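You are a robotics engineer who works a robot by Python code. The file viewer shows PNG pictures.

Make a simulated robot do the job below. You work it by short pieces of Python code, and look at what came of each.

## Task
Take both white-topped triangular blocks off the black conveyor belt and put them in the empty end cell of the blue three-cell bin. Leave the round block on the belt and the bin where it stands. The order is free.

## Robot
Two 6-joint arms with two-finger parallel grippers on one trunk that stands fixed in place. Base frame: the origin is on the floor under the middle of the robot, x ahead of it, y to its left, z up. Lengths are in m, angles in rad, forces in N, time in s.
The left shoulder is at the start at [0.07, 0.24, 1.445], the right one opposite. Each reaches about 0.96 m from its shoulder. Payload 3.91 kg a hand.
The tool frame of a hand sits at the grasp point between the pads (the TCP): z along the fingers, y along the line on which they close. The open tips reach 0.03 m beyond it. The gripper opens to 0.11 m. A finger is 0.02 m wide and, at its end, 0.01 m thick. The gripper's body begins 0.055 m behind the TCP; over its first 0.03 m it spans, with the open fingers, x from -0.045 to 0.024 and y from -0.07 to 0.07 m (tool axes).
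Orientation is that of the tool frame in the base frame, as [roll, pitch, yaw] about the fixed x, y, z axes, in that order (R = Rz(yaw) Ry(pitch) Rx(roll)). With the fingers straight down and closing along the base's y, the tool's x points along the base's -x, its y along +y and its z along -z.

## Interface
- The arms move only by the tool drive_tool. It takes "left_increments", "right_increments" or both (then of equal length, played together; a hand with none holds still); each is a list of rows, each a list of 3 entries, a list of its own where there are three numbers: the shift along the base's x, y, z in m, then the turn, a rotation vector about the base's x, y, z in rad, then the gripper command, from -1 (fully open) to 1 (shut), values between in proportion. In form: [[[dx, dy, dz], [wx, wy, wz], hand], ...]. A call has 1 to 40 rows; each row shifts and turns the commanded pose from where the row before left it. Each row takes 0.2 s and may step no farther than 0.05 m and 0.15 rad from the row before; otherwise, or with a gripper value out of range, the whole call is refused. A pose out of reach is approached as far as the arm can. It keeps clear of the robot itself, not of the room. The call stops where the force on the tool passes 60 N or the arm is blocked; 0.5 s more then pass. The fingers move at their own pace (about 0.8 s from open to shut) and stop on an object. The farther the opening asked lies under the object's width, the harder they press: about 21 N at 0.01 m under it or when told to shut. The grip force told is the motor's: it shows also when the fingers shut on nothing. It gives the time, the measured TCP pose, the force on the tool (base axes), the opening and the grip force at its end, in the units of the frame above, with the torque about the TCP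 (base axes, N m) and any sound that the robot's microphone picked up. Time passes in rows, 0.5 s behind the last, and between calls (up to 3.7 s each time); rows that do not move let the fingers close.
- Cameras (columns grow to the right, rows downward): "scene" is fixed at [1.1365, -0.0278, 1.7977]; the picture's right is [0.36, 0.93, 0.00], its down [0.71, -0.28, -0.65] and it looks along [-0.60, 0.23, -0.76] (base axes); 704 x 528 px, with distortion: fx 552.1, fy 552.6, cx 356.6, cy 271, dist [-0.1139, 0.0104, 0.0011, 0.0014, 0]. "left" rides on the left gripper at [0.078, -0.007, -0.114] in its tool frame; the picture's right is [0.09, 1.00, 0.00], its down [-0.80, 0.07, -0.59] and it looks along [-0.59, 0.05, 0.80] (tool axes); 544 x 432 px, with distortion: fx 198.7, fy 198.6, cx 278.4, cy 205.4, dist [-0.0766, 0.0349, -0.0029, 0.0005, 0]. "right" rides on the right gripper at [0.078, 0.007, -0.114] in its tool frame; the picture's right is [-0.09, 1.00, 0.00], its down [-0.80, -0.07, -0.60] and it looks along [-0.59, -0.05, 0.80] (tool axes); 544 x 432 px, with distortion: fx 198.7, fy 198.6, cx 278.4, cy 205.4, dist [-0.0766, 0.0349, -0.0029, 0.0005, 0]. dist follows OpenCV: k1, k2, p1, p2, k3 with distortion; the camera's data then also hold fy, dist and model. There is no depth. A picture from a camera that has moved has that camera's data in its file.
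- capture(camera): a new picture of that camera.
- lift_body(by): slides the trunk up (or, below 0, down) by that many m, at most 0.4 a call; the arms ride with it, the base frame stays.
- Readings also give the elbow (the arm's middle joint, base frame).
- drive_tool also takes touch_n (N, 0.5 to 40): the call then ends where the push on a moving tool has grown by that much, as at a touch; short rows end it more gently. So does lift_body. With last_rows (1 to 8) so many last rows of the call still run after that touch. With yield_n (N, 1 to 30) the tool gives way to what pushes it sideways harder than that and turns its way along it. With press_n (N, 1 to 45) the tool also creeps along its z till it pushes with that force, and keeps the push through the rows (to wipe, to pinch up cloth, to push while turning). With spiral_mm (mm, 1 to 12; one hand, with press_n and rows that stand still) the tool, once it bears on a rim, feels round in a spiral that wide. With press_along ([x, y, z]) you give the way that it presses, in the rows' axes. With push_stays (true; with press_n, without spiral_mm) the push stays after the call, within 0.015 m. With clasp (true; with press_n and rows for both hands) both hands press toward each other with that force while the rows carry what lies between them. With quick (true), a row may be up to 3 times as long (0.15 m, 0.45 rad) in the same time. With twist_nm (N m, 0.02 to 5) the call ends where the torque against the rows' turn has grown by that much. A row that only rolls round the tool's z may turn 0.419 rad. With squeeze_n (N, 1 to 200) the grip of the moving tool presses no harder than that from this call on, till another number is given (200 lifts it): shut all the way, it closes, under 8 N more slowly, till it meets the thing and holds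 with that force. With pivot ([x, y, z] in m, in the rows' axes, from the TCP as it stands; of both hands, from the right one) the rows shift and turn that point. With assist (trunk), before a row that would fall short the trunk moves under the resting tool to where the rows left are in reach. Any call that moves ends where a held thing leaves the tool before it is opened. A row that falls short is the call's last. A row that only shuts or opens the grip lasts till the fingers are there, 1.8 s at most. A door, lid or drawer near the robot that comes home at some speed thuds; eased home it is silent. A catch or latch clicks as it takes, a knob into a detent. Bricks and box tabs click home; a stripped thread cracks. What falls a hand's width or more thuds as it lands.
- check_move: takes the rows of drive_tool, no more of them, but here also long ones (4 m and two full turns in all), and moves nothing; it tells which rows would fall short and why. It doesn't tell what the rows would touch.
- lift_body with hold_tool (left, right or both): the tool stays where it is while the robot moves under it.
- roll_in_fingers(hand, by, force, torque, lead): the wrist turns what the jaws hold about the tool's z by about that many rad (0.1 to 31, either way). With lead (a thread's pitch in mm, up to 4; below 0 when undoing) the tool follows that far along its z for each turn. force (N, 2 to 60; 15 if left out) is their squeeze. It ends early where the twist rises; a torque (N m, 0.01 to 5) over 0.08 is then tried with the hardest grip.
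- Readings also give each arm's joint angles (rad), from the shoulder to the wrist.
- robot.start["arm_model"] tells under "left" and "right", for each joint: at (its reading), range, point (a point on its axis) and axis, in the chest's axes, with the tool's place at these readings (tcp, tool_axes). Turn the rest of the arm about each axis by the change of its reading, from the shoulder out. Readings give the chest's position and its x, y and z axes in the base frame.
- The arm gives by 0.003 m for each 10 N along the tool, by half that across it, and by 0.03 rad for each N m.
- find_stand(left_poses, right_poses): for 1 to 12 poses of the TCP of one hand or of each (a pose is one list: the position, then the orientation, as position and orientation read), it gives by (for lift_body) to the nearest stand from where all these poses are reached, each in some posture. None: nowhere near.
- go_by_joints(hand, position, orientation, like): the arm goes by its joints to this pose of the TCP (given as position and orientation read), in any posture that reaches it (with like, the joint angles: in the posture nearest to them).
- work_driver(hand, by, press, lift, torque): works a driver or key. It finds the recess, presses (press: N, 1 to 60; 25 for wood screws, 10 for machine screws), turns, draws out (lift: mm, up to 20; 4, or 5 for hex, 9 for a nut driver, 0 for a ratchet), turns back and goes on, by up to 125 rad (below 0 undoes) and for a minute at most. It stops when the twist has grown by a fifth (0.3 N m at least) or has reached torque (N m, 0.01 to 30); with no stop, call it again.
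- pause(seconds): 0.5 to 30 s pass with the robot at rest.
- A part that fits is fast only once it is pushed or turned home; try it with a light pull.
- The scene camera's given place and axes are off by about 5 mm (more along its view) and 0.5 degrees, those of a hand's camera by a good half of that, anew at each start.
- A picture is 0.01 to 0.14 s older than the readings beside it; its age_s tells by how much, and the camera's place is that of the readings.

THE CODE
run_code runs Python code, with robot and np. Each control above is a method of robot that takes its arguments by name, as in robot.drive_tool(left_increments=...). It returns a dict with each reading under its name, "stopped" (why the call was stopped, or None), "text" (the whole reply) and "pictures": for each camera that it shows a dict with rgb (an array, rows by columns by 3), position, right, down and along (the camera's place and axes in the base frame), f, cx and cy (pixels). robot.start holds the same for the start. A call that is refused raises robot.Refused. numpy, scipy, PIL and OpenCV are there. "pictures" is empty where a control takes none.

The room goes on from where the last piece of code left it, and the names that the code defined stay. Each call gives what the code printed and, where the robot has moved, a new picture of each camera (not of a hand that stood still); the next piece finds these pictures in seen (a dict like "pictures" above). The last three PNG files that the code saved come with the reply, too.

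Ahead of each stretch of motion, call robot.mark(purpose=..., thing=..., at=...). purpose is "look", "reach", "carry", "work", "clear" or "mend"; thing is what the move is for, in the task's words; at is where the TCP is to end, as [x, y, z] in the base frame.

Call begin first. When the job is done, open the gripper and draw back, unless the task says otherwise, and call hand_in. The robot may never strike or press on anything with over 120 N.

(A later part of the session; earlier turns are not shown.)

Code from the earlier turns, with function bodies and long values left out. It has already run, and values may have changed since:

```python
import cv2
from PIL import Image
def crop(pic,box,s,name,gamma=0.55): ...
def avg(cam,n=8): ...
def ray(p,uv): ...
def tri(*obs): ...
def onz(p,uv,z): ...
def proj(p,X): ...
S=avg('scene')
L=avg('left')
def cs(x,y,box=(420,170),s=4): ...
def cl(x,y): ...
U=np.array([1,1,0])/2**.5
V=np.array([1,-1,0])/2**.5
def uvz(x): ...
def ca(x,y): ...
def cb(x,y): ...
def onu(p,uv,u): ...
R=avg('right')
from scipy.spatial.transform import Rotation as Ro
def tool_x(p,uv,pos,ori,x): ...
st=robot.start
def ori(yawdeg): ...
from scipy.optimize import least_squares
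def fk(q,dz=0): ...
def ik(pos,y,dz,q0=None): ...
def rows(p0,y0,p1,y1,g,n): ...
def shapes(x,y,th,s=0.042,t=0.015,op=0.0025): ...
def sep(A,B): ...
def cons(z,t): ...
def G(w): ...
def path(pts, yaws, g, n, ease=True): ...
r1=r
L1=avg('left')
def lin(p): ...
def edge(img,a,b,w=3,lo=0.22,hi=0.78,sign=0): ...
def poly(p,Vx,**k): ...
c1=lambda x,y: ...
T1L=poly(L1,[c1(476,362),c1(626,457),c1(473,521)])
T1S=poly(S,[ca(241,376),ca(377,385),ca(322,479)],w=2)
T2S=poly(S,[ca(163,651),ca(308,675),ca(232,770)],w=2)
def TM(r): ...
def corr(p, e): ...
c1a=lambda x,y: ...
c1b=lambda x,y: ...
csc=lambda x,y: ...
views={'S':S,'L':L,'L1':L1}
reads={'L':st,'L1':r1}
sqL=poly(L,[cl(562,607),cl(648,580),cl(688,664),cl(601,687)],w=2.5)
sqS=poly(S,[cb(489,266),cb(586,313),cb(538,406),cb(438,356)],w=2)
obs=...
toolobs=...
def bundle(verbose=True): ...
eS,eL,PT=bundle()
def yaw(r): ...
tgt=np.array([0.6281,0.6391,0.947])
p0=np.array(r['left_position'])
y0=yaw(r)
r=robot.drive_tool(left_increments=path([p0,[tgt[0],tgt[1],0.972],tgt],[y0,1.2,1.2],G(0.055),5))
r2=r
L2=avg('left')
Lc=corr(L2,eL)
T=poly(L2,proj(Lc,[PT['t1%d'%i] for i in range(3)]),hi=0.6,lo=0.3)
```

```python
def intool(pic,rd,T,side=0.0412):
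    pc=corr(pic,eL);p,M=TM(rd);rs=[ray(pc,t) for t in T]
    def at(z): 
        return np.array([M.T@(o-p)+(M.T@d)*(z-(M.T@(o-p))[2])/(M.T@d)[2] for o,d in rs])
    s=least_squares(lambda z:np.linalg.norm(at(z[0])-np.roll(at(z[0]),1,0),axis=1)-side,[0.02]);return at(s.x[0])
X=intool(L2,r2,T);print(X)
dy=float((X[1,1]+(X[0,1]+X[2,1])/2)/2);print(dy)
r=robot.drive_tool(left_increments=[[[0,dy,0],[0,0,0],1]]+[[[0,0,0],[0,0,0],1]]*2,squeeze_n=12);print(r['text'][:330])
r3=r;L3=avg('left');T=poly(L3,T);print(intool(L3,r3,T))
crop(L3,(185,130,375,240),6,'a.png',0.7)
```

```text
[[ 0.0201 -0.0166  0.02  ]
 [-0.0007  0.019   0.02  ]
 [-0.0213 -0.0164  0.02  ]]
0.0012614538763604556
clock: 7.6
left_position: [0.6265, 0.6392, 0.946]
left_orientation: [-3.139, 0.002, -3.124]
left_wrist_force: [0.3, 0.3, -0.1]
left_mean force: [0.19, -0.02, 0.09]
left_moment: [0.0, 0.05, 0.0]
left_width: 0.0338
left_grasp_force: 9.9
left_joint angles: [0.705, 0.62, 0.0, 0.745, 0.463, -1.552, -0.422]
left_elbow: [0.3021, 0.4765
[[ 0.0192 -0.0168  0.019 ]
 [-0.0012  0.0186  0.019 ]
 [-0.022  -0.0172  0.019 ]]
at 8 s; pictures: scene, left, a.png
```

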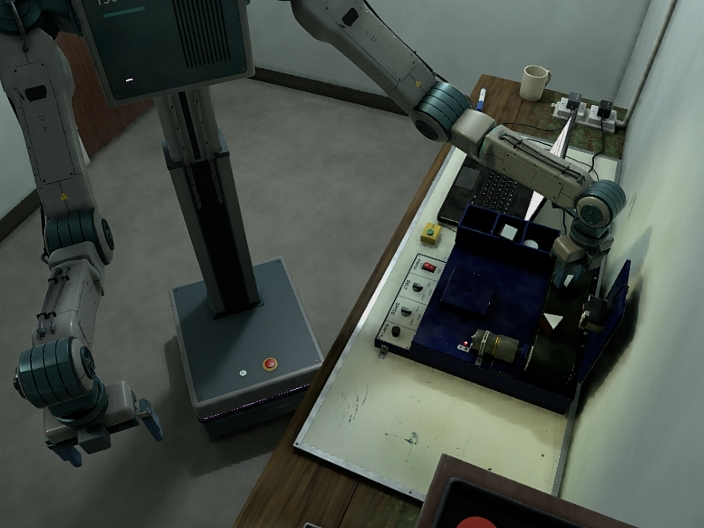

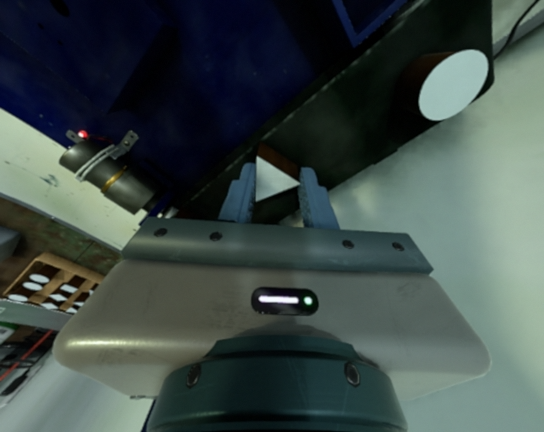

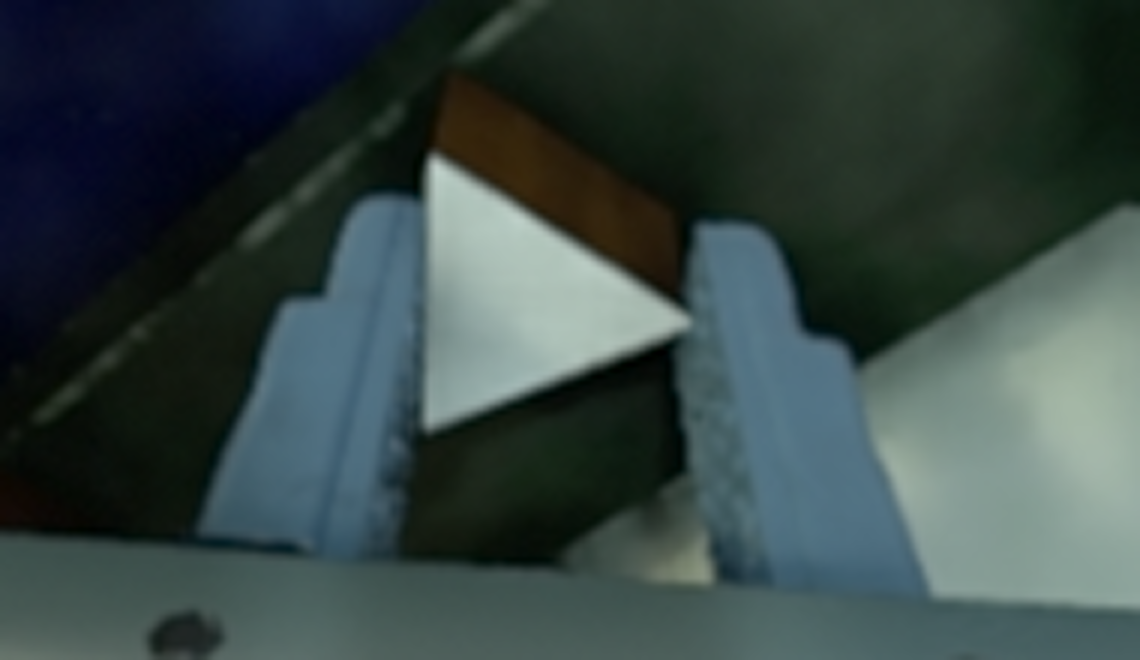

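```python
def B(u,v,z): return u*U+v*V+np.array([0,0,z])
tgt=B(0.662,-0.1453,0.948)
robot.mark(purpose='carry',thing='first white-topped triangular block',at=B(0.662,-0.1453,0.885).tolist())
p0=np.array([0.6274,0.6382,0.9462])
rw=path([p0,p0+[0,0,0.07],B(0.76,-0.06,0.985),B(0.675,-0.135,0.985),tgt],[1.2,1.2,35,58,58],1,16)
X=p0+np.cumsum([a[0] for a in rw],0);print(np.array([uvz(x) for x in X]))
c=robot.check_move(left_increments=rw)['text'];print(c)
if 'every row' in c:
    r=robot.drive_tool(left_increments=rw);print(r['text'][:330])
    r4=r;L4=avg('left');crop(L4,(170,60,390,240),5,'a.png',0.5)
```

```text
[[ 0.8939 -0.0081  0.9557]
 [ 0.8896 -0.0098  0.9657]
 [ 0.881  -0.0134  0.9749]
 [ 0.8674 -0.0195  0.9821]
 [ 0.8489 -0.0282  0.987 ]
 [ 0.8264 -0.0394  0.9894]
 [ 0.8011 -0.0528  0.9897]
 [ 0.7748 -0.0677  0.9881]
 [ 0.7491 -0.0832  0.9851]
 [ 0.7256 -0.0983  0.981 ]
 [ 0.7055 -0.112   0.9762]
 [ 0.6894 -0.1237  0.9708]
 [ 0.6774 -0.1329  0.965 ]
 [ 0.6694 -0.1393  0.959 ]
 [ 0.6645 -0.1433  0.9532]
 [ 0.662  -0.1453  0.948 ]]
every row is in reach
clock: 11.3
left_position: [0.3661, 0.571, 0.9499]
left_orientation: [3.14, 0.002, -2.135]
left_wrist_force: [-0.1, 0.0, -0.2]
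left_moment: [-0.03, -0.01, -0.01]
left_width: 0.0334
left_grasp_force: 12.0
left_joint angles: [-0.419, 1.218, 0.0, 1.791, 1.134, -1.239, 1.225]
left_elbow: [0.0299, 0.6251, 1.2674]
right_position: [0.7
at 11 s; pictures: scene, left, a.png
```

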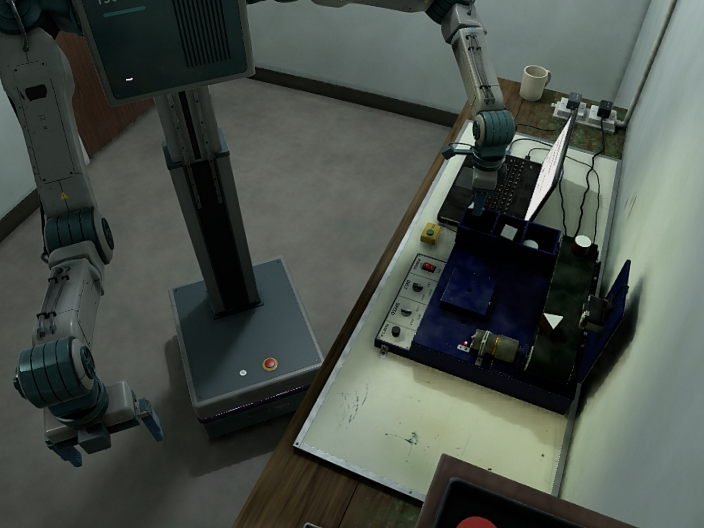

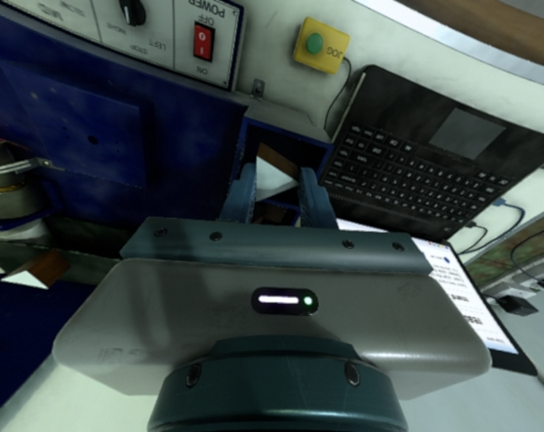

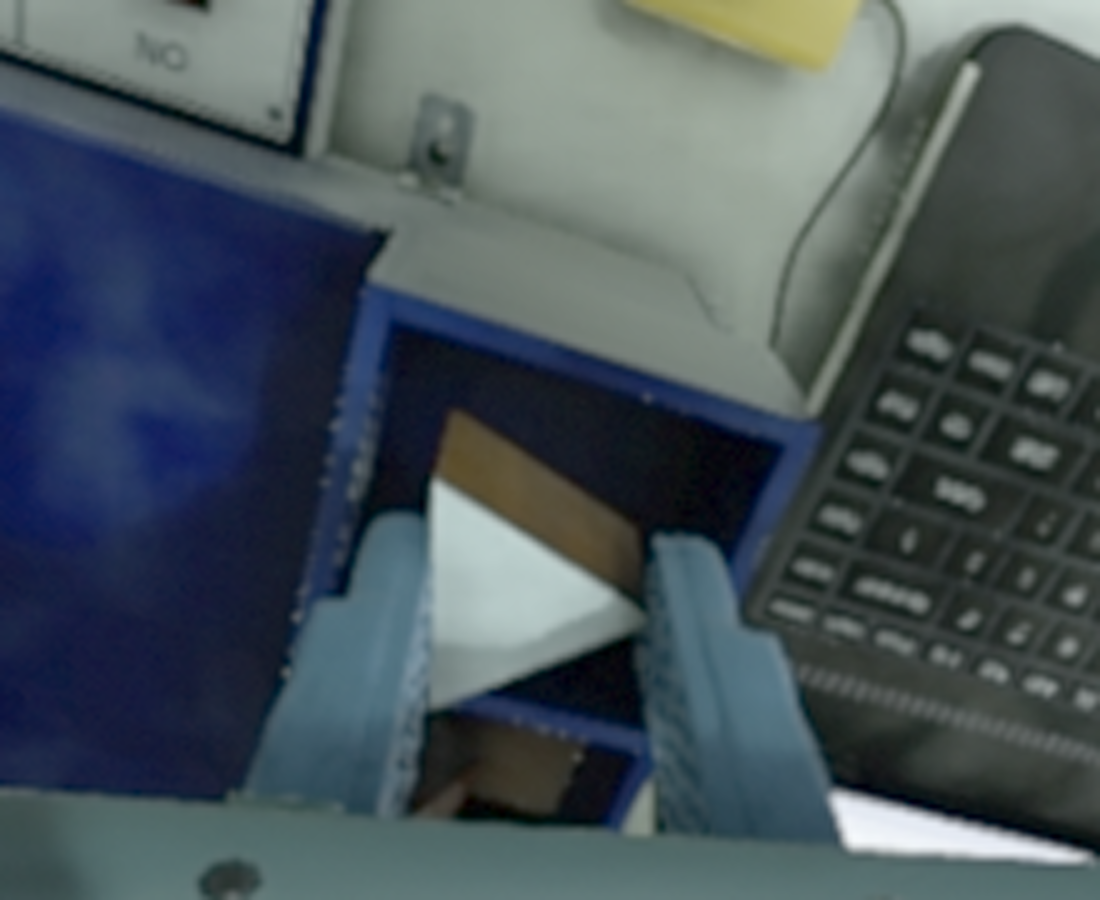

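```python
c4=lambda x,y:cs(x,y,(170,60),5)
views['L4']=L4;reads['L4']=r4
obs['rimNL']['L4']=c4(367,281);obs['rimFL']['L4']=c4(822,425)
obs['green']['L4']=(314,43);obs['red']['L4']=(203.5,41.5);obs['hole']['L4']=(94,139.5)
eS2,eL2,PT2=bundle()
for e in (eL,eL2):
  Lc=corr(L4,e)
  for z in (0.884,0.887):
    print(z,[uvz(onz(Lc,c4(*q),z))[:2] for q in [(391,320),(784,446),(347,590),(732,570),(480,693),(638,728),(367,281),(822,425)]])
print(uvz(np.array(r4['left_position'])),yaw(r4))
Xt=np.array([[0.0192,-0.0168,0.049],[-0.0012,0.0186,0.049],[-0.022,-0.0172,0.049]])
p,M=TM(r4);print([uvz(p+M@x) for x in Xt])
print([uvz(p+M@np.array([a,b,0.02]))[:2] for a in(-.01,.01) for b in (-.0345,.0345)])
```

```text
[ 0.0015 -0.0003  0.0002 -0.003  -0.0006  0.0006  0.0008  0.0034 -0.0005
  0.0057 -0.0012  0.0025 -0.0009  0.0005  0.0035] [0.0033 0.0035 0.0033 0.0029 0.0025 0.0036 0.0006 0.0012 0.0017 0.0024
 0.0022 0.0024 0.0004 0.0003 0.002 ] rms 0.5371049342255481 [ 0.9204 -0.0001  0.2058 -0.1021  0.7572  1.5751  0.0027  1.2574  0.6032
  0.3789 -0.4575  0.4552  0.6926 -0.6025  0.2514 -0.7358]
hole [0.5361 0.4688 0.8585] [0.7106 0.0476 0.8585] [0.0005 0.0006 0.0021]
led [0.6402 0.4082 0.8316] [0.7413 0.1641 0.8316] [0.0008 0.0009 0.0024]
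rimNR [0.5359 0.685  0.8837] [ 0.8633 -0.1055  0.8837] [0.0006 0.0008 0.0026]
rimFL [0.3141 0.5832 0.8852] [ 0.6345 -0.1903  0.8852] [0.0006 0.0009 0.0026]
rimNL [0.375  0.5232 0.8842] [ 0.6351 -0.1048  0.8842] [0.0006 0.0006 0.0024]
rimFR [0.475  0.7433 0.8827] [ 0.8615 -0.1898  0.8827] [0.0011 0.0013 0.0027]
green [0.2864 0.5049 0.7868] [ 0.5595 -0.1545  0.7868] [0.0008 0.0007 0.0031]
red [0.3935 0.4477 0.7903] [ 0.5948 -0.0383  0.7903] [0.0007 0.0006 0.0026]
sq [0.4444 0.616  0.896 ] [ 0.7498 -0.1214  0.896 ] [0.0009 0.0009 0.0025]
spot [0.6254 0.3715 0.8293] [0.7049 0.1795 0.8293] [0.0008 0.001  0.0024]
padc [0.6068 0.4675 0.8569] [0.7596 0.0985 0.8569] [0.0007 0.0008 0.0023]
t2a [0.6833 0.5404 0.9274] [0.8653 0.101  0.9274] [0.0009 0.0008 0.0022]
t10 [0.6063 0.6203 0.9273] [ 0.8673 -0.0099  0.9273] [0.0008 0.0006 0.0024]
t11 [0.6263 0.6565 0.9269] [ 0.907  -0.0214  0.9269] [0.0009 0.0006 0.0024]
t12 [0.6476 0.621  0.9277] [0.897  0.0188 0.9277] [0.0009 0.0006 0.0023]
0.884 [array([ 0.6412, -0.1108]), array([ 0.6412, -0.1866]), array([ 0.6964, -0.1139]), array([ 0.6683, -0.1878]), array([ 0.713, -0.147]), array([ 0.7115, -0.1838]), array([ 0.6361, -0.1053]), array([ 0.6352, -0.1917])]
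0.887 [array([ 0.6404, -0.1109]), array([ 0.6403, -0.1855]), array([ 0.6947, -0.114 ]), array([ 0.667 , -0.1867]), array([ 0.711 , -0.1466]), array([ 0.7095, -0.1828]), array([ 0.6353, -0.1056]), array([ 0.6345, -0.1905])]
0.884 [array([ 0.64, -0.11]), array([ 0.6401, -0.1861]), array([ 0.6952, -0.113 ]), array([ 0.6672, -0.1872]), array([ 0.7118, -0.1461]), array([ 0.7104, -0.183 ]), array([ 0.6349, -0.1046]), array([ 0.6342, -0.1911])]
0.887 [array([ 0.6392, -0.1102]), array([ 0.6393, -0.185 ]), array([ 0.6935, -0.1132]), array([ 0.6659, -0.1861]), array([ 0.7098, -0.1457]), array([ 0.7084, -0.182 ]), array([ 0.6341, -0.1049]), array([ 0.6334, -0.19  ])]
[ 0.6626 -0.1449  0.9499] 57.67351073956925
[array([ 0.6477, -0.1244,  0.9008]), array([ 0.6598, -0.1634,  0.9009]), array([ 0.6879, -0.133 ,  0.9009])]
[array([ 0.68  , -0.1135]), array([ 0.6648, -0.1808]), array([ 0.6605, -0.1091]), array([ 0.6453, -0.1764])]
at 11 s; pictures: none, as the robot has not moved
```

```python
d=B(-0.001,-0.003,0)
def row(s,g,w=0): return [[float(v) for v in s],[0,0,float(w)],g]
rw=[row(d*0.6+[0,0,-0.006],1),row(d*0.4+[0,0,-0.008],1)]+[row([0,0,-0.015],1)]*3+[row([0,0,-0.002],1)]*5
r=robot.drive_tool(left_increments=rw,touch_n=3);print(r['stopped'],r['text'][:430])
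r5=r;L5=avg('left');crop(L5,(170,60,390,240),5,'a.png',0.5);print(uvz(np.array(r['left_position'])))
```

```text
stopped in row 9 (left hand): the force on the tool changed by as much as was asked; the commanded pose now lies on the row's line, as far along as the tool got clock: 15.0
left_position: [0.3631, 0.5738, 0.8861]
left_orientation: [3.138, 0.002, -2.136]
left_wrist_force: [0.0, 1.0, 0.0]
left_moment: [-0.04, 0.02, -0.01]
left_width: 0.0334
left_grasp_force: 12.0
left_joint angles: [-0.326, 0.993, 0.0, 1.669, 0.965, -1.3, 1.091]
left_elbow: [0.0149, 0.5846, 1.1863]
right_position: [0.7236, -0.24, 1.0616]
right_orientation: [-3.139, -0.002, -3.141]
right_wrist_force: [0.5, 0.0, 0.7]
righ
[ 0.6625 -0.149   0.8861]
at 15 s; pictures: scene, left, a.png
```

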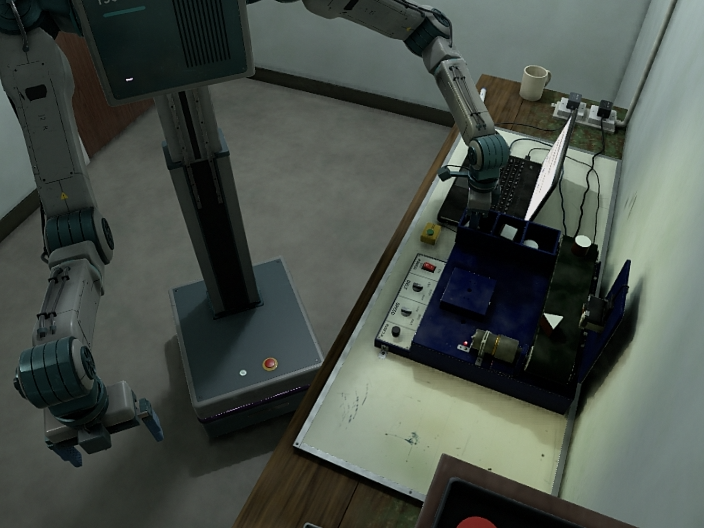

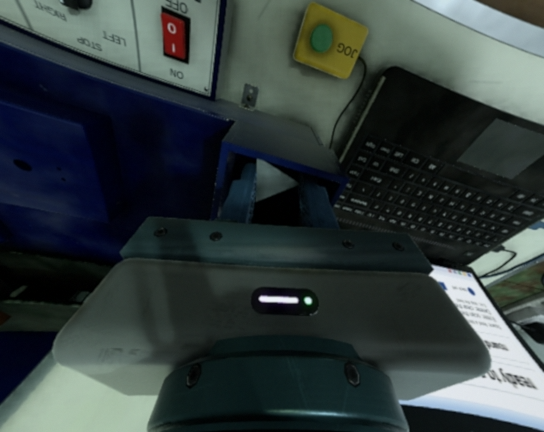

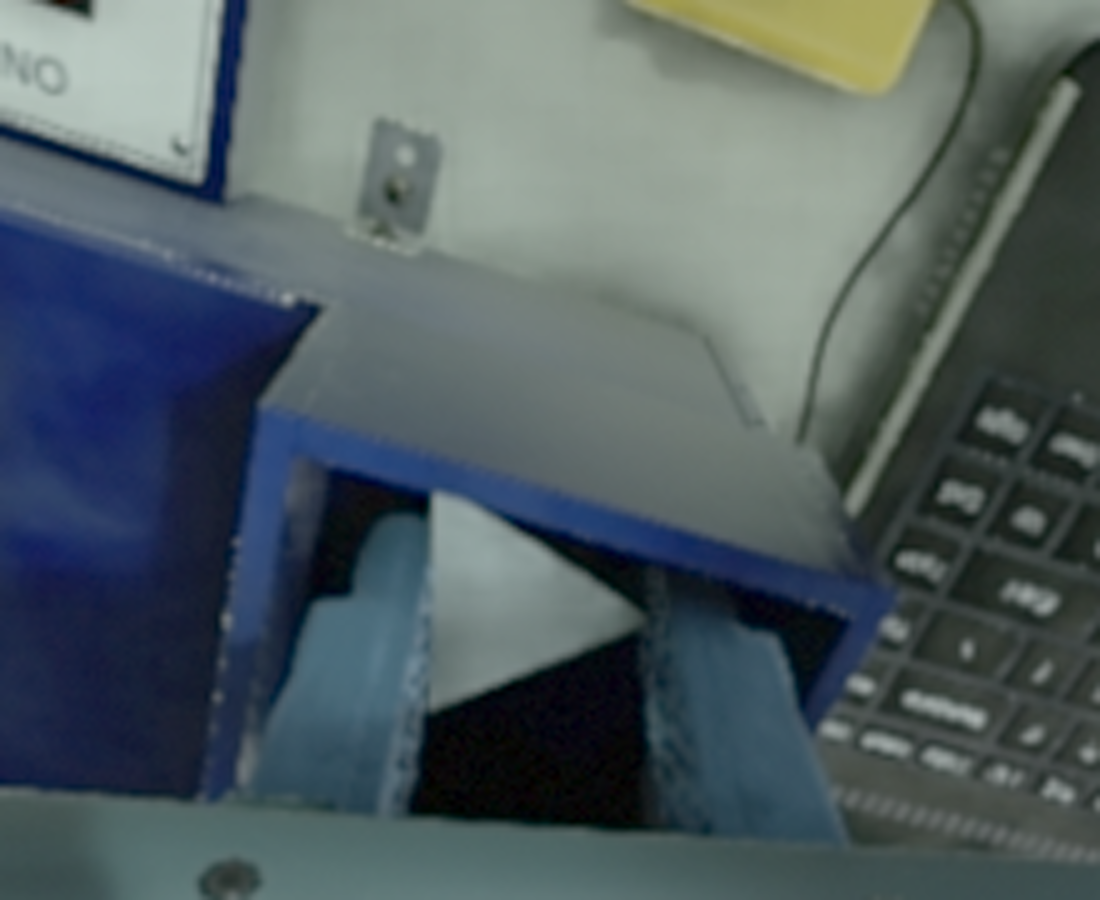

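```python
robot.mark(purpose='clear',thing='first white-topped triangular block',at=[0.363,0.574,0.94])
g=G(0.040)
r=robot.drive_tool(left_increments=[row([0,0,0],g)]*2+[row([0,0,z],g) for z in (0.004,0.01,0.014,0.014,0.012)]);print(r['stopped'],r['text'][:330])
r6=r;L6=avg('left');crop(L6,(170,60,390,240),5,'a.png',0.5)
Sc=corr(S,eS2)
X2=np.array([onz(Sc,t,0.9273) for t in T2S]);print(X2,np.linalg.norm(X2-np.roll(X2,1,0),axis=1))
m=(X2[0]+X2[1])/2;g2=(m+X2[2])/2;print(g2,uvz(g2),np.degrees(np.arctan2(*(m-X2[2])[1::-1]))-90,np.degrees(np.arctan2(*(X2[1]-X2[0])[1::-1])))
```

```text
None clock: 17.3
left_position: [0.3636, 0.5729, 0.9391]
left_orientation: [-3.139, 0.0, -2.134]
left_wrist_force: [0.0, 0.6, -0.3]
left_moment: [-0.01, -0.03, -0.03]
left_width: 0.0405
left_grasp_force: 0.0
left_joint angles: [-0.428, 1.203, 0.0, 1.777, 1.124, -1.218, 1.211]
left_elbow: [0.026, 0.6244, 1.2635]
right_position: [0.723
[[0.6834 0.5406 0.9273]
 [0.7069 0.5748 0.9273]
 [0.7243 0.538  0.9273]] [0.041  0.0415 0.0407]
[0.7097 0.5479 0.9273] [0.8892 0.1145 0.9273] 55.886933466298785 55.48791848397914
at 17 s; pictures: scene, left, a.png
```

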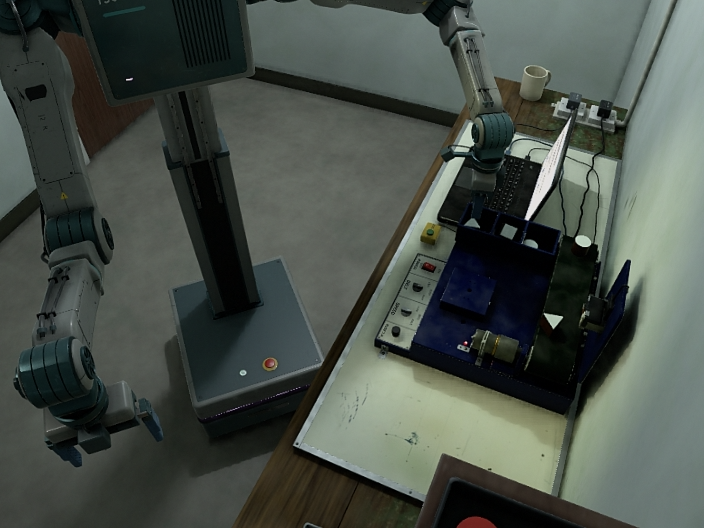

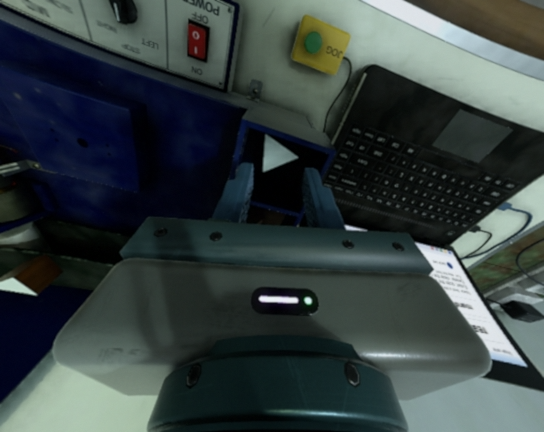

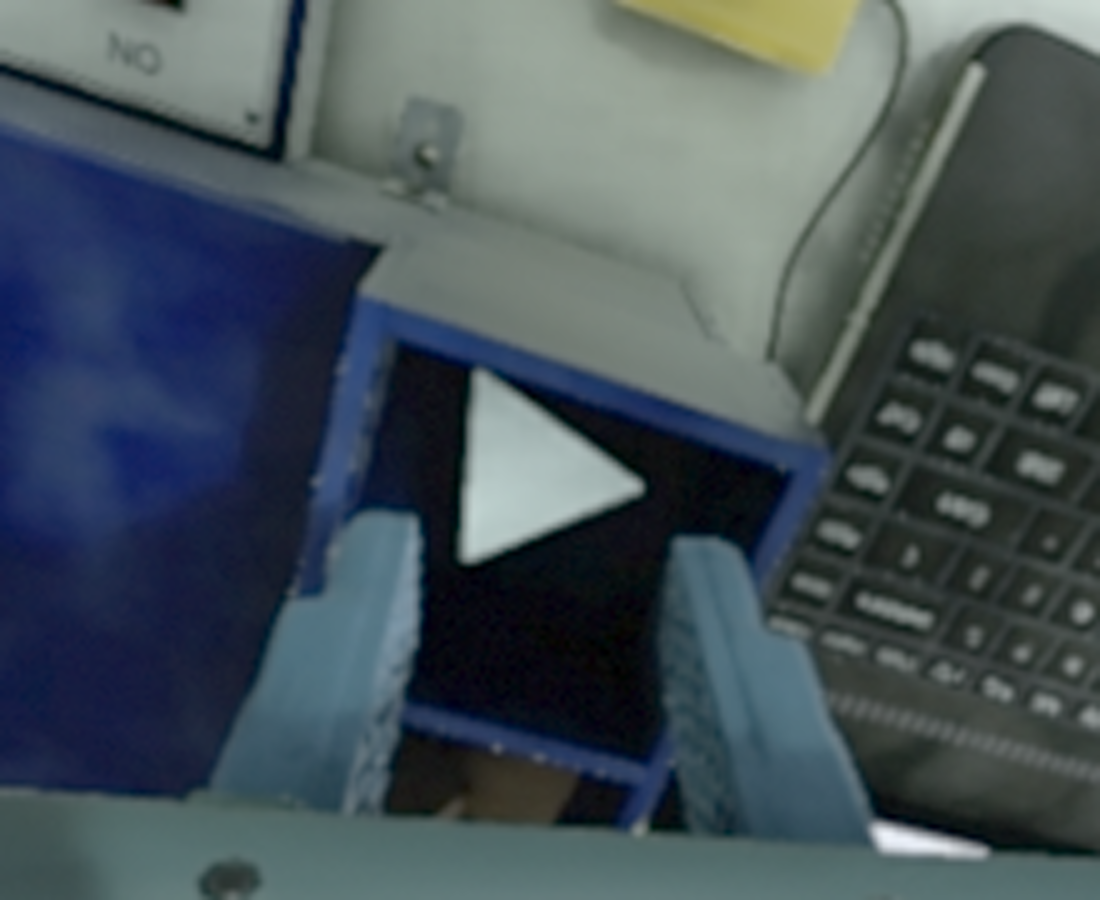

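```python
Tp=poly(L6,[c4(473,362),c4(652,489),c4(459,569)]);p,M=TM(r6)
print('placed',[uvz(p+M@x) for x in intool(L6,r6,Tp)])
robot.mark(purpose='reach',thing='second white-topped triangular block',at=[0.710,0.548,0.9465])
p0=np.array([0.3633,0.5733,0.9396]);tgt=np.array([0.708,0.546,0.978])
rw=path([p0,B(0.68,-0.11,0.99),B(0.85,0.08,1.01),tgt],[57.8,57.8,55.7,55.7],G(0.055),14)
c=robot.check_move(left_increments=rw+[row([0.002,0.002,-0.032],0)])['text'];print(c)
if 'every row' in c:
    r=robot.drive_tool(left_increments=rw);print(r['stopped'],r['text'][:330])
    r7=r;L7=avg('left');crop(L7,(170,60,390,240),5,'a.png',0.5)
    T=poly(L7,proj(corr(L7,eL),X2));T=poly(L7,T);print(intool(L7,r7,T))
    crop(avg('scene'),(500,220,650,400),6,'b.png')
```

```text
placed [array([ 0.6439, -0.1316,  0.8675]), array([ 0.6566, -0.1705,  0.8674]), array([ 0.6843, -0.1398,  0.8675])]
every row is in reach
None clock: 20.5
left_position: [0.709, 0.5457, 0.9781]
left_orientation: [3.141, -0.003, -2.161]
left_wrist_force: [0.1, -0.3, -0.7]
left_moment: [0.0, -0.01, -0.04]
left_width: 0.0551
left_grasp_force: 0.0
left_joint angles: [0.878, 0.447, 0.0, 0.66, 0.283, -1.587, 0.63]
left_elbow: [0.3642, 0.4182, 1.185]
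right_position: [0.7237, 
[[ 0.0167  0.0184  0.0519]
 [-0.0244  0.0178  0.0519]
 [-0.0037 -0.0176  0.0519]]
at 20 s; pictures: scene, left, a.png, b.png
```

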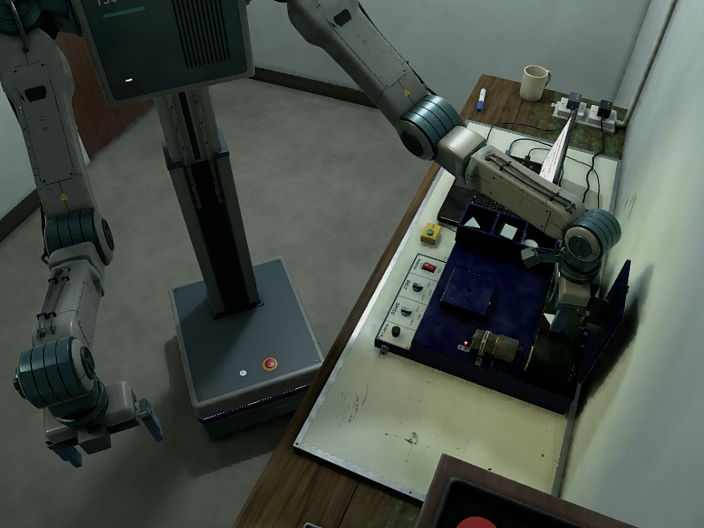

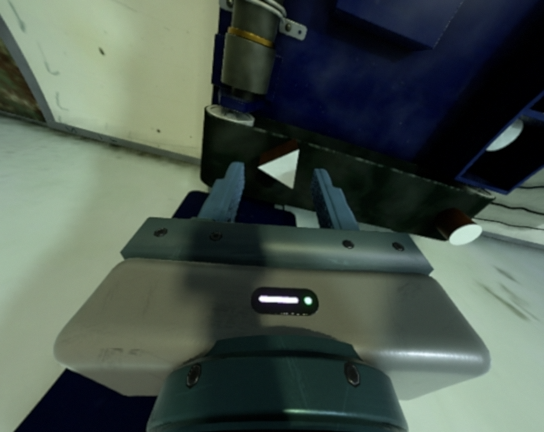

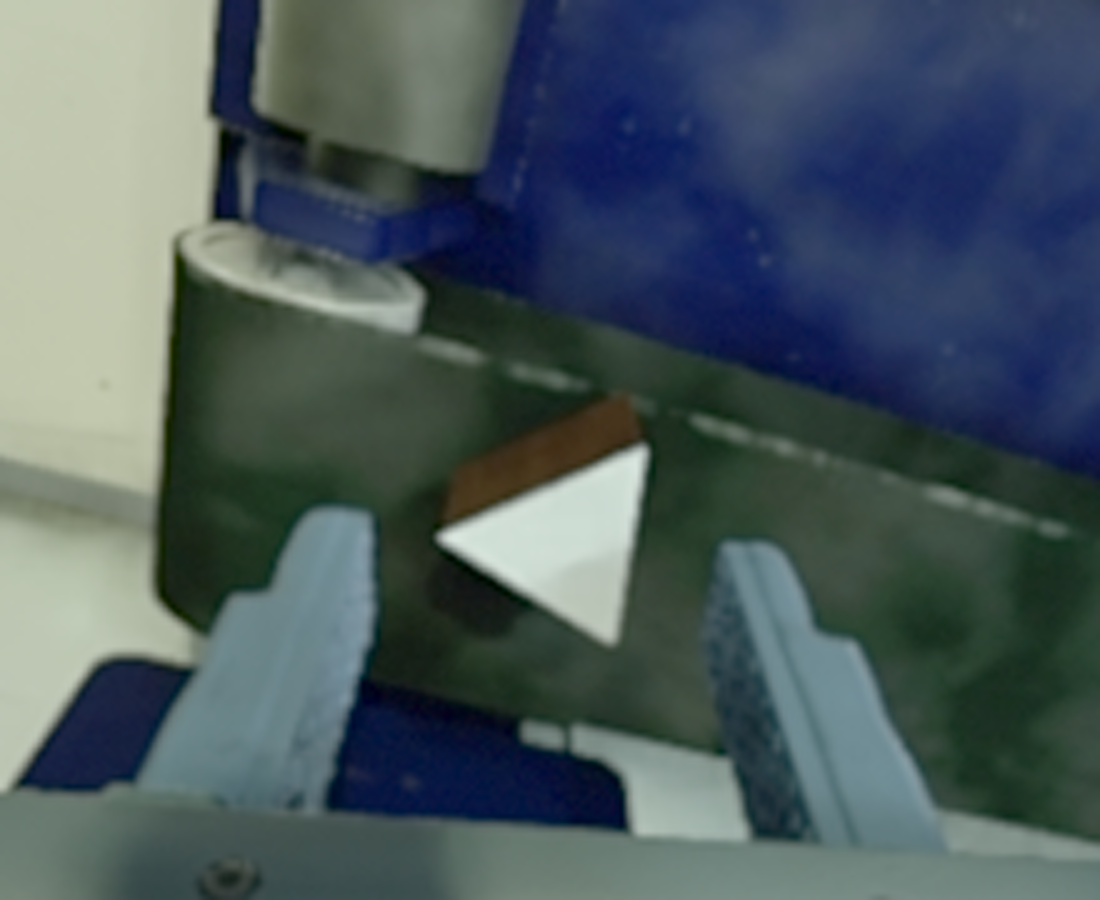

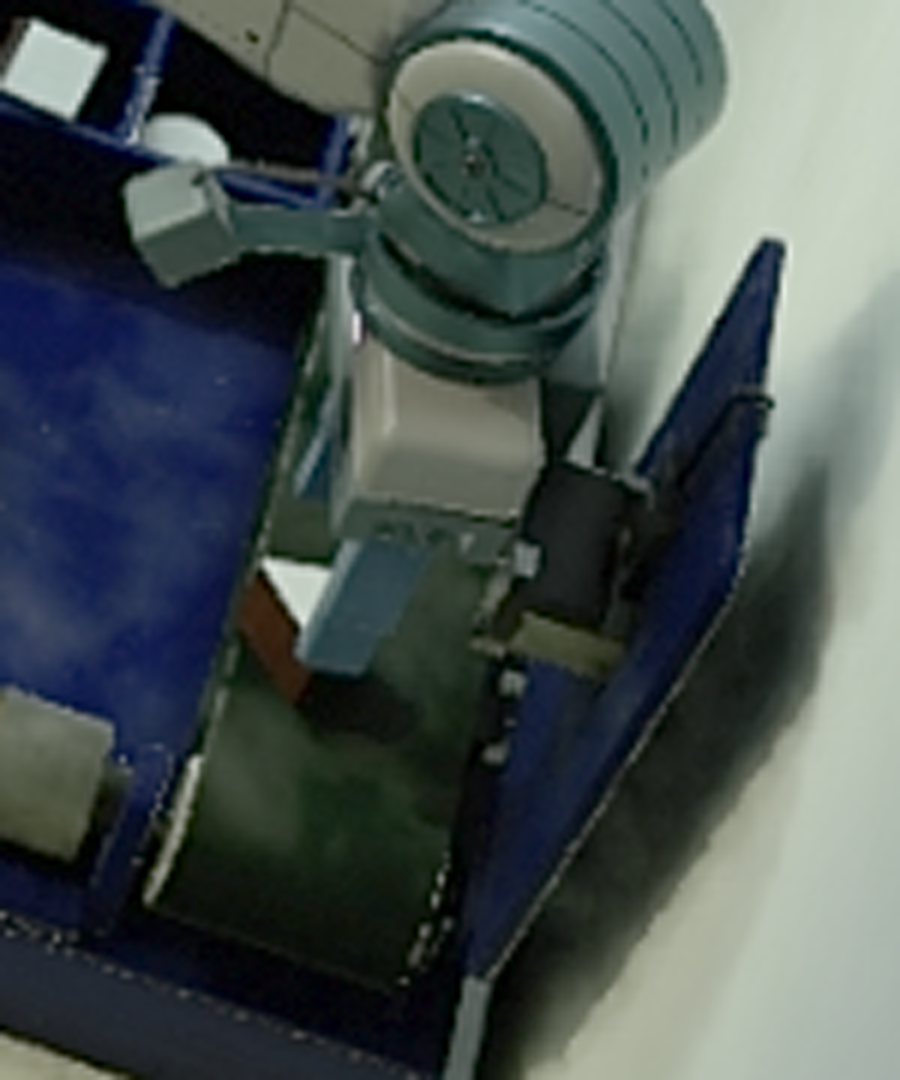

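```python
p,M=TM(r7);d=M@np.array([-0.003,-0.0005,0]);d[2]=0
g=G(0.055)
rw=[row(d*0.6+[0,0,-0.011],g,np.radians(-0.4)),row(d*0.4+[0,0,-0.011],g,np.radians(-0.3)),row([0,0,-0.0102],g)]
r=robot.drive_tool(left_increments=rw,touch_n=4);print(r['stopped'],r['text'][:330])
if r['stopped'] is None:
    L8=avg('left');T=poly(L8,proj(corr(L8,eL),X2));T=poly(L8,T);X=intool(L8,r,T);print(X)
    if abs(X[2,0])<0.004 and abs(X[0,2]-0.0195)<0.003:
        r=robot.drive_tool(left_increments=[row([0,0,0],1)]*3,squeeze_n=12);print(r['text'][:330])
        r9=r;L9=avg('left');T=poly(L9,T);X9=intool(L9,r9,T);print(X9)
        crop(L9,(185,130,375,240),6,'a.png',0.7)
```

```text
stopped in row 2 (left hand): the force on the tool changed by as much as was asked; the commanded pose now lies on the row's line, as far along as the tool got clock: 21.6
left_position: [0.7088, 0.5465, 0.9733]
left_orientation: [3.141, -0.002, -2.174]
left_wrist_force: [0.9, 0.3, -0.2]
left_moment: [0.03, 0.02, -0.03]
left_width: 0.0551
left_grasp_force: 0.1
left_joint angles: [0.883, 0.445, 0.0, 0.642, 0.279, -1.573, 0.618]
left_elbow: [0.3693, 0.4174, 1.1884]
right_position: [0.723
at 22 s; pictures: scene, left
```

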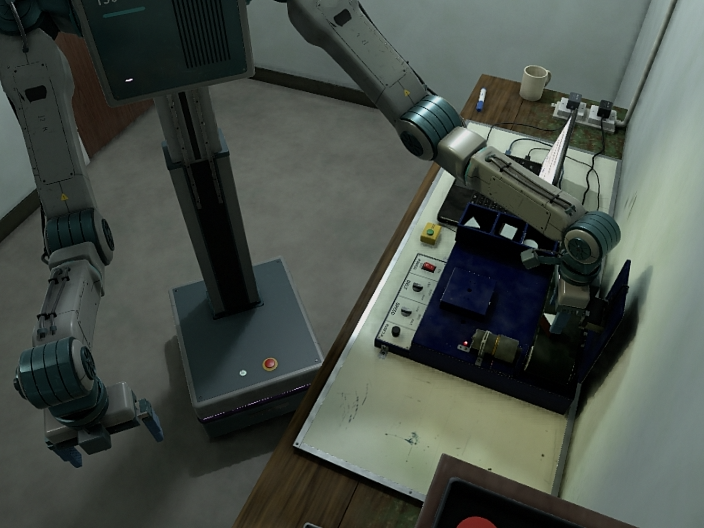

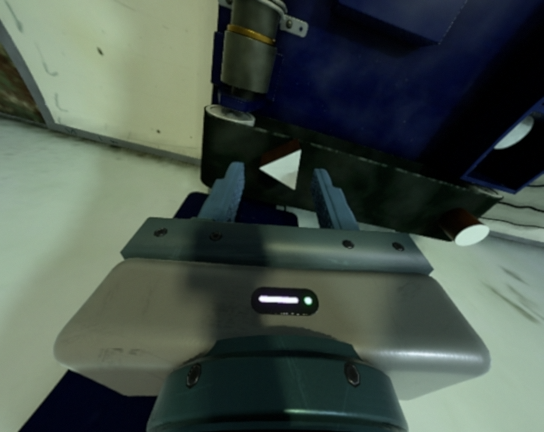

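```python
r8=r;L8=avg('left');S8=avg('scene');Sc=corr(S,eS2)
x,e=tri((Sc,ca(722,672)),(corr(L8,eL),(67,370)));print('plate top corner',uvz(x),e)
p,M=TM(r8)
box=(545,255,635,355);s=10
crop(S8,box,s,'a.png',0.5);crop(S,box,s,'b.png',0.5)
im=np.array(Image.open('a.png'))
for x in (-0.045,-0.024):
  for y in (-0.02,0.02):
    for z in (-0.055,-0.085):
        q=(proj(Sc,p+M@np.array([x,y,z]))[0]-box[:2]+.5)*s;cv2.circle(im,tuple(int(a) for a in q),4,(255,0,0) if z>-0.06 else (255,255,0),-1)
Image.fromarray(im).save('a.png')
print([uvz(p+M@np.array([-0.045,y,-0.055])) for y in(-.02,.02)])
for n,q in {'sensor a':(480,525),'sensor b':(455,690),'sensor c':(590,740),'sensor d':(412,750),'e':(440,585)}.items():
    print(n,[uvz(onz(Sc,ca(*q),z)) for z in (0.98,1.0,1.027)])
crop(L8,(0,150,272,432),4,'c.png',0.5)
```

```text
plate top corner [0.9691 0.1934 1.0717] [0.0165, 0.0165]
[array([0.9356, 0.1263, 1.0282]), array([0.9284, 0.087 , 1.0282])]
sensor a [array([0.9343, 0.0675, 0.98  ]), array([0.9307, 0.086 , 1.    ]), array([0.9257, 0.1109, 1.027 ])]
sensor b [array([0.9365, 0.1263, 0.98  ]), array([0.9328, 0.1433, 1.    ]), array([0.9278, 0.1663, 1.027 ])]
sensor c [array([0.9727, 0.1282, 0.98  ]), array([0.9681, 0.1451, 1.    ]), array([0.9619, 0.1681, 1.027 ])]
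sensor d [array([0.9289, 0.1502, 0.98  ]), array([0.9254, 0.1667, 1.    ]), array([0.9206, 0.1889, 1.027 ])]
e [array([0.9272, 0.0928, 0.98  ]), array([0.9237, 0.1106, 1.    ]), array([0.919 , 0.1347, 1.027 ])]
at 22 s; pictures: b.png, a.png, c.png
```

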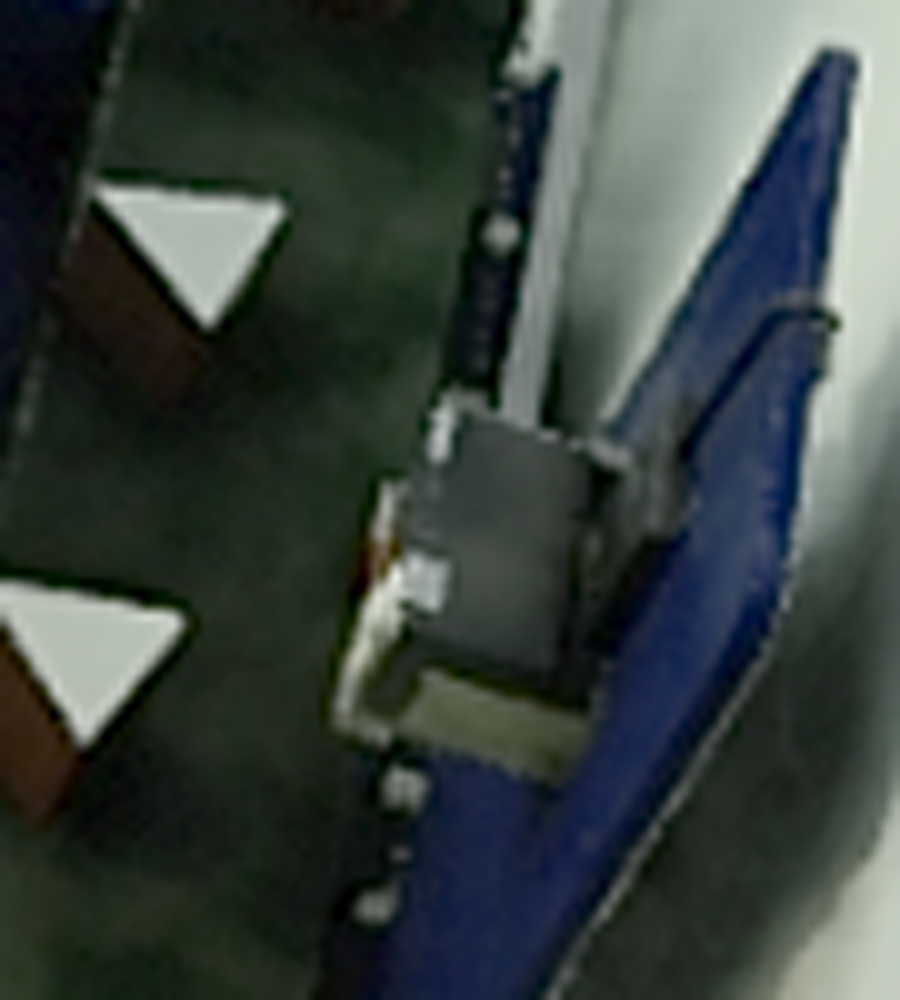

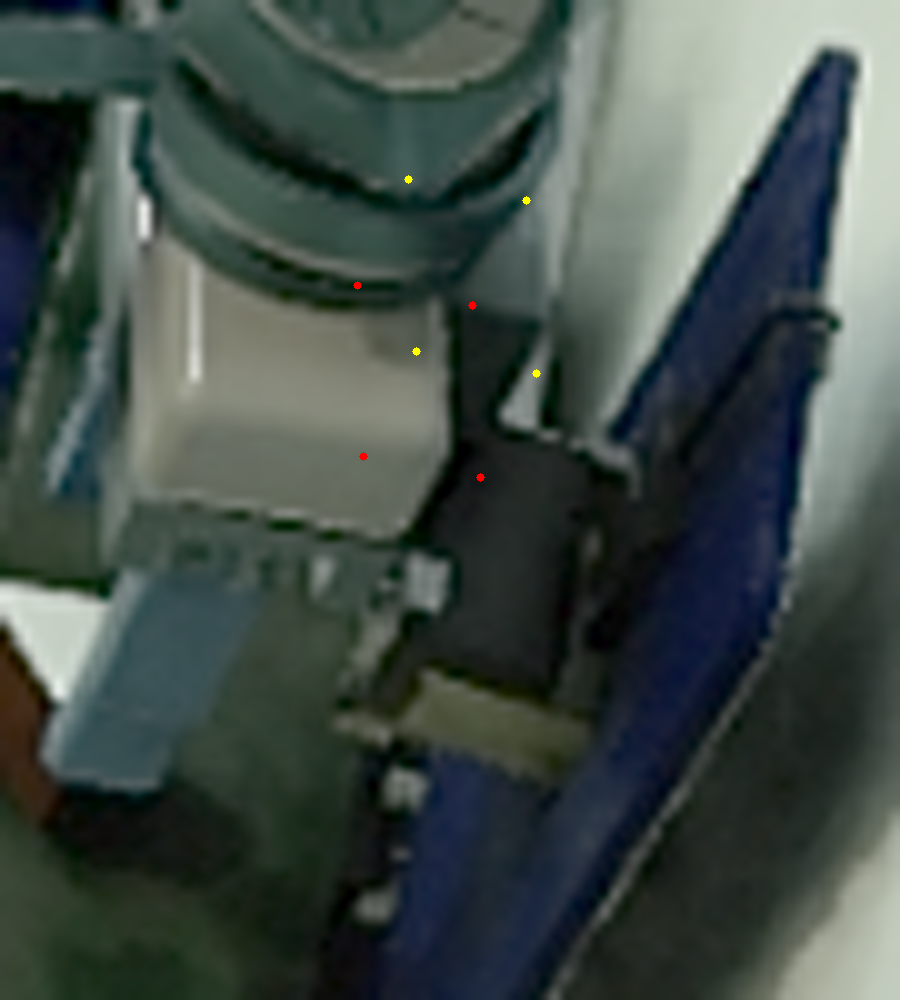

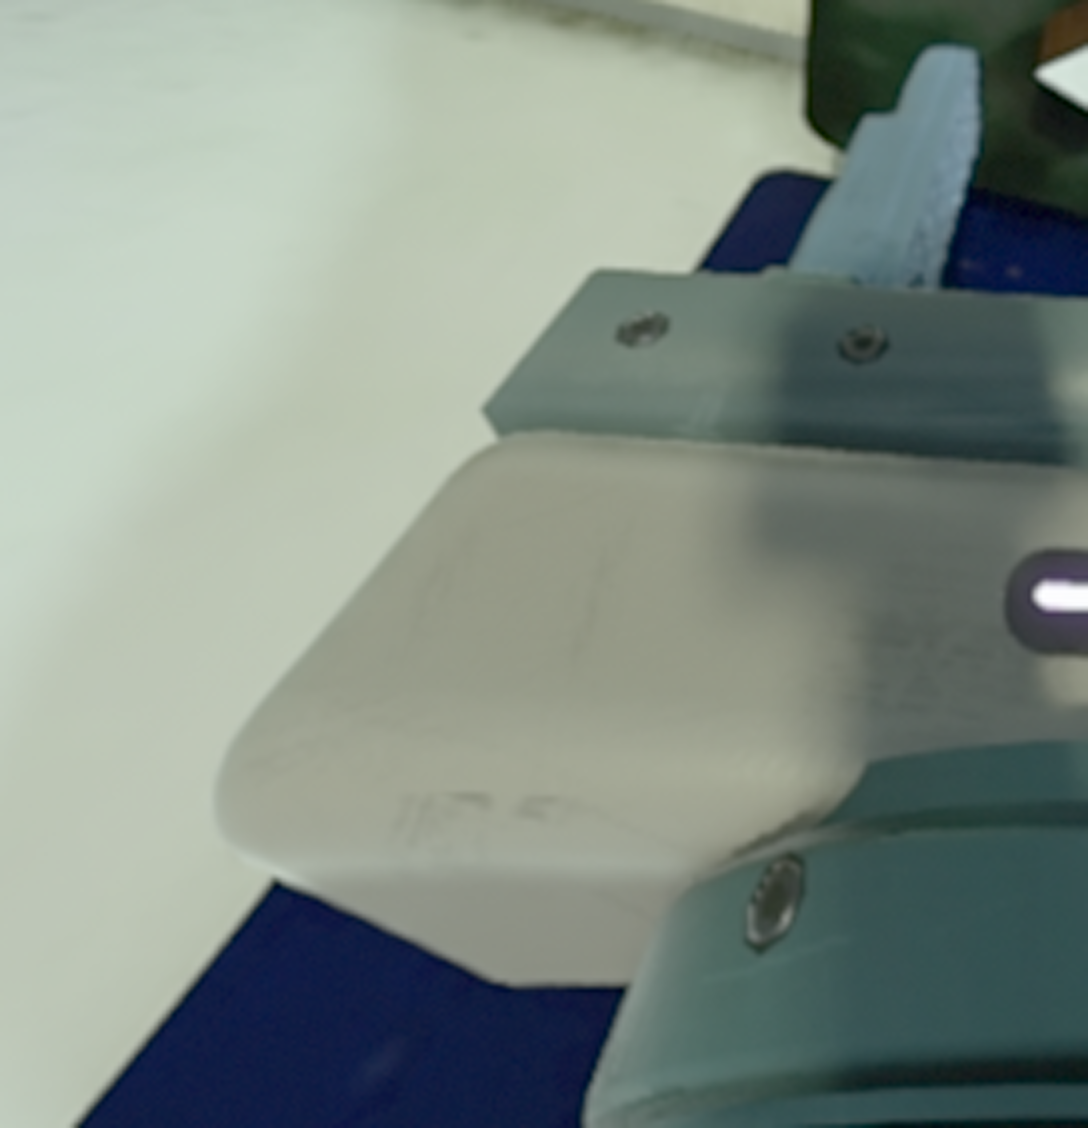

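```python
T=poly(L8,proj(corr(L8,eL),X2));T=poly(L8,T);X=intool(L8,r8,T);print(X)
p,M=TM(r8)
cen=((X[0]+X[1])/2+X[2])/2+np.array([0.0007,-0.0008,0.0055])
gp=np.array([0,0,0.0255]);g0=p+M@gp;g1=p+M@cen;print(g0,g1,uvz(g1))
ax=M[:,1].copy();ax[2]=0;ax/=np.linalg.norm(ax)
th=-np.radians(18)
print('body dir',uvz(Ro.from_rotvec(ax*th).apply(M@[0,0,-1])))
fr=[0,0.2,0.5,0.8,1,1,1];ft=[0,0,0.03,0.15,0.45,0.78,1]
Ps=[];
for a,b in zip(fr,ft):
    Mi=Ro.from_rotvec(ax*th*a).as_matrix()@M;pi=g0+(g1-g0)*b-Mi@gp;Ps.append(pi)
    print(uvz(pi),uvz(pi+Mi@[-0.045,-0.022,-0.055]),uvz(pi+Mi@[-0.024,-0.07,-0.055]))
rw=[[(Ps[i+1]-Ps[i]).tolist(),(ax*th*(fr[i+1]-fr[i])).tolist(),G(0.055)] for i in range(6)]
print(robot.check_move(left_increments=rw)['text'])
tgt=B(0.684,-0.149,0.945)
rw2=path([Ps[-1],Ps[-1]+B(-0.012,0,0.06),B(0.77,0,0.99),B(0.69,-0.135,0.985),tgt],[55.5,55.5,57,58,58],1,16)
print(robot.check_move(left_increments=rw+rw2+[row([0,0,-0.06],1)])['text'])
```

```text
[[ 0.0186  0.0183  0.0452]
 [-0.0226  0.018   0.0452]
 [-0.0023 -0.0176  0.0452]]
[0.7088 0.5465 0.9478] [0.71   0.5473 0.9226] [0.8891 0.115  0.9226]
body dir [-0.3019  0.0562  0.9517]
[0.8876 0.1148 0.9733] [0.936  0.1283 1.0282] [0.924  0.1793 1.0282]
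[0.8861 0.1151 0.9733] [0.9309 0.1292 1.0309] [0.919  0.1802 1.0296]
[0.8838 0.1155 0.9722] [0.9231 0.1306 1.0335] [0.9114 0.1816 1.0302]
[0.8816 0.116  0.9687] [0.9152 0.1322 1.0331] [0.9038 0.1831 1.0279]
[0.8805 0.1163 0.9607] [0.91   0.1333 1.0269] [0.8991 0.1841 1.0204]
[0.881  0.1164 0.9524] [0.9105 0.1334 1.0185] [0.8996 0.1842 1.0121]
[0.8814 0.1164 0.9468] [0.9109 0.1334 1.013 ] [0.8999 0.1842 1.0065]
every row is in reach
every row is in reach
at 22 s; pictures: scene
```

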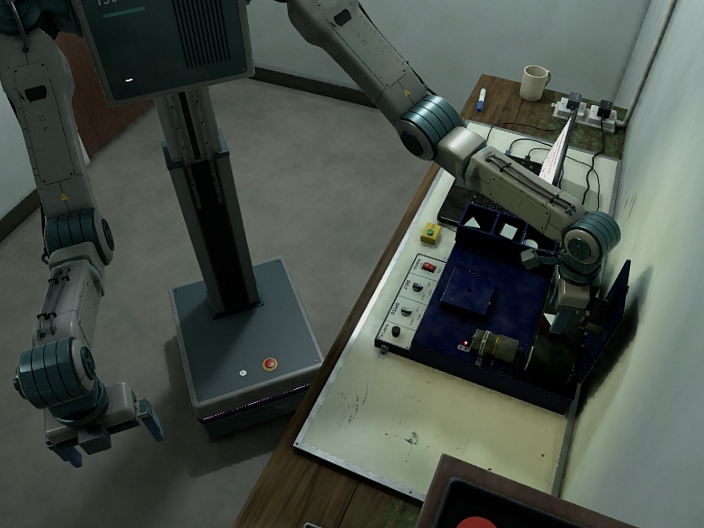

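```python
robot.mark(purpose='reach',thing='second white-topped triangular block',at=Ps[-1].tolist())
r=robot.drive_tool(left_increments=rw,touch_n=4);print(r['stopped'],r['text'][:330])
r9=r;L9=avg('left');T=poly(L9,proj(corr(L9,eL),X2));T=poly(L9,T);X9=intool(L9,r9,T);print(X9)
p,M=TM(r9);print([uvz(p+M@x) for x in X9])
crop(L9,(185,130,375,240),6,'a.png',0.7);crop(avg('scene'),(520,255,635,355),8,'b.png',0.5)
```

```text
None clock: 23.6
left_position: [0.7053, 0.5415, 0.9472]
left_orientation: [-3.139, 0.311, -2.173]
left_wrist_force: [0.3, 0.0, 0.0]
left_moment: [0.0, 0.02, -0.03]
left_width: 0.0551
left_grasp_force: 0.2
left_joint angles: [0.667, 0.408, 0.0, 0.946, 0.11, -1.414, 0.744]
left_elbow: [0.319, 0.4013, 1.1245]
right_position: [0.7236, -
[[ 0.0067  0.0215  0.0357]
 [-0.0285  0.019   0.0357]
 [-0.0117 -0.0195  0.0357]]
[array([0.8822, 0.0939, 0.9111]), array([0.9156, 0.0903, 0.9219]), array([0.9068, 0.1311, 0.9168])]
at 24 s; pictures: scene, left, a.png, b.png
```

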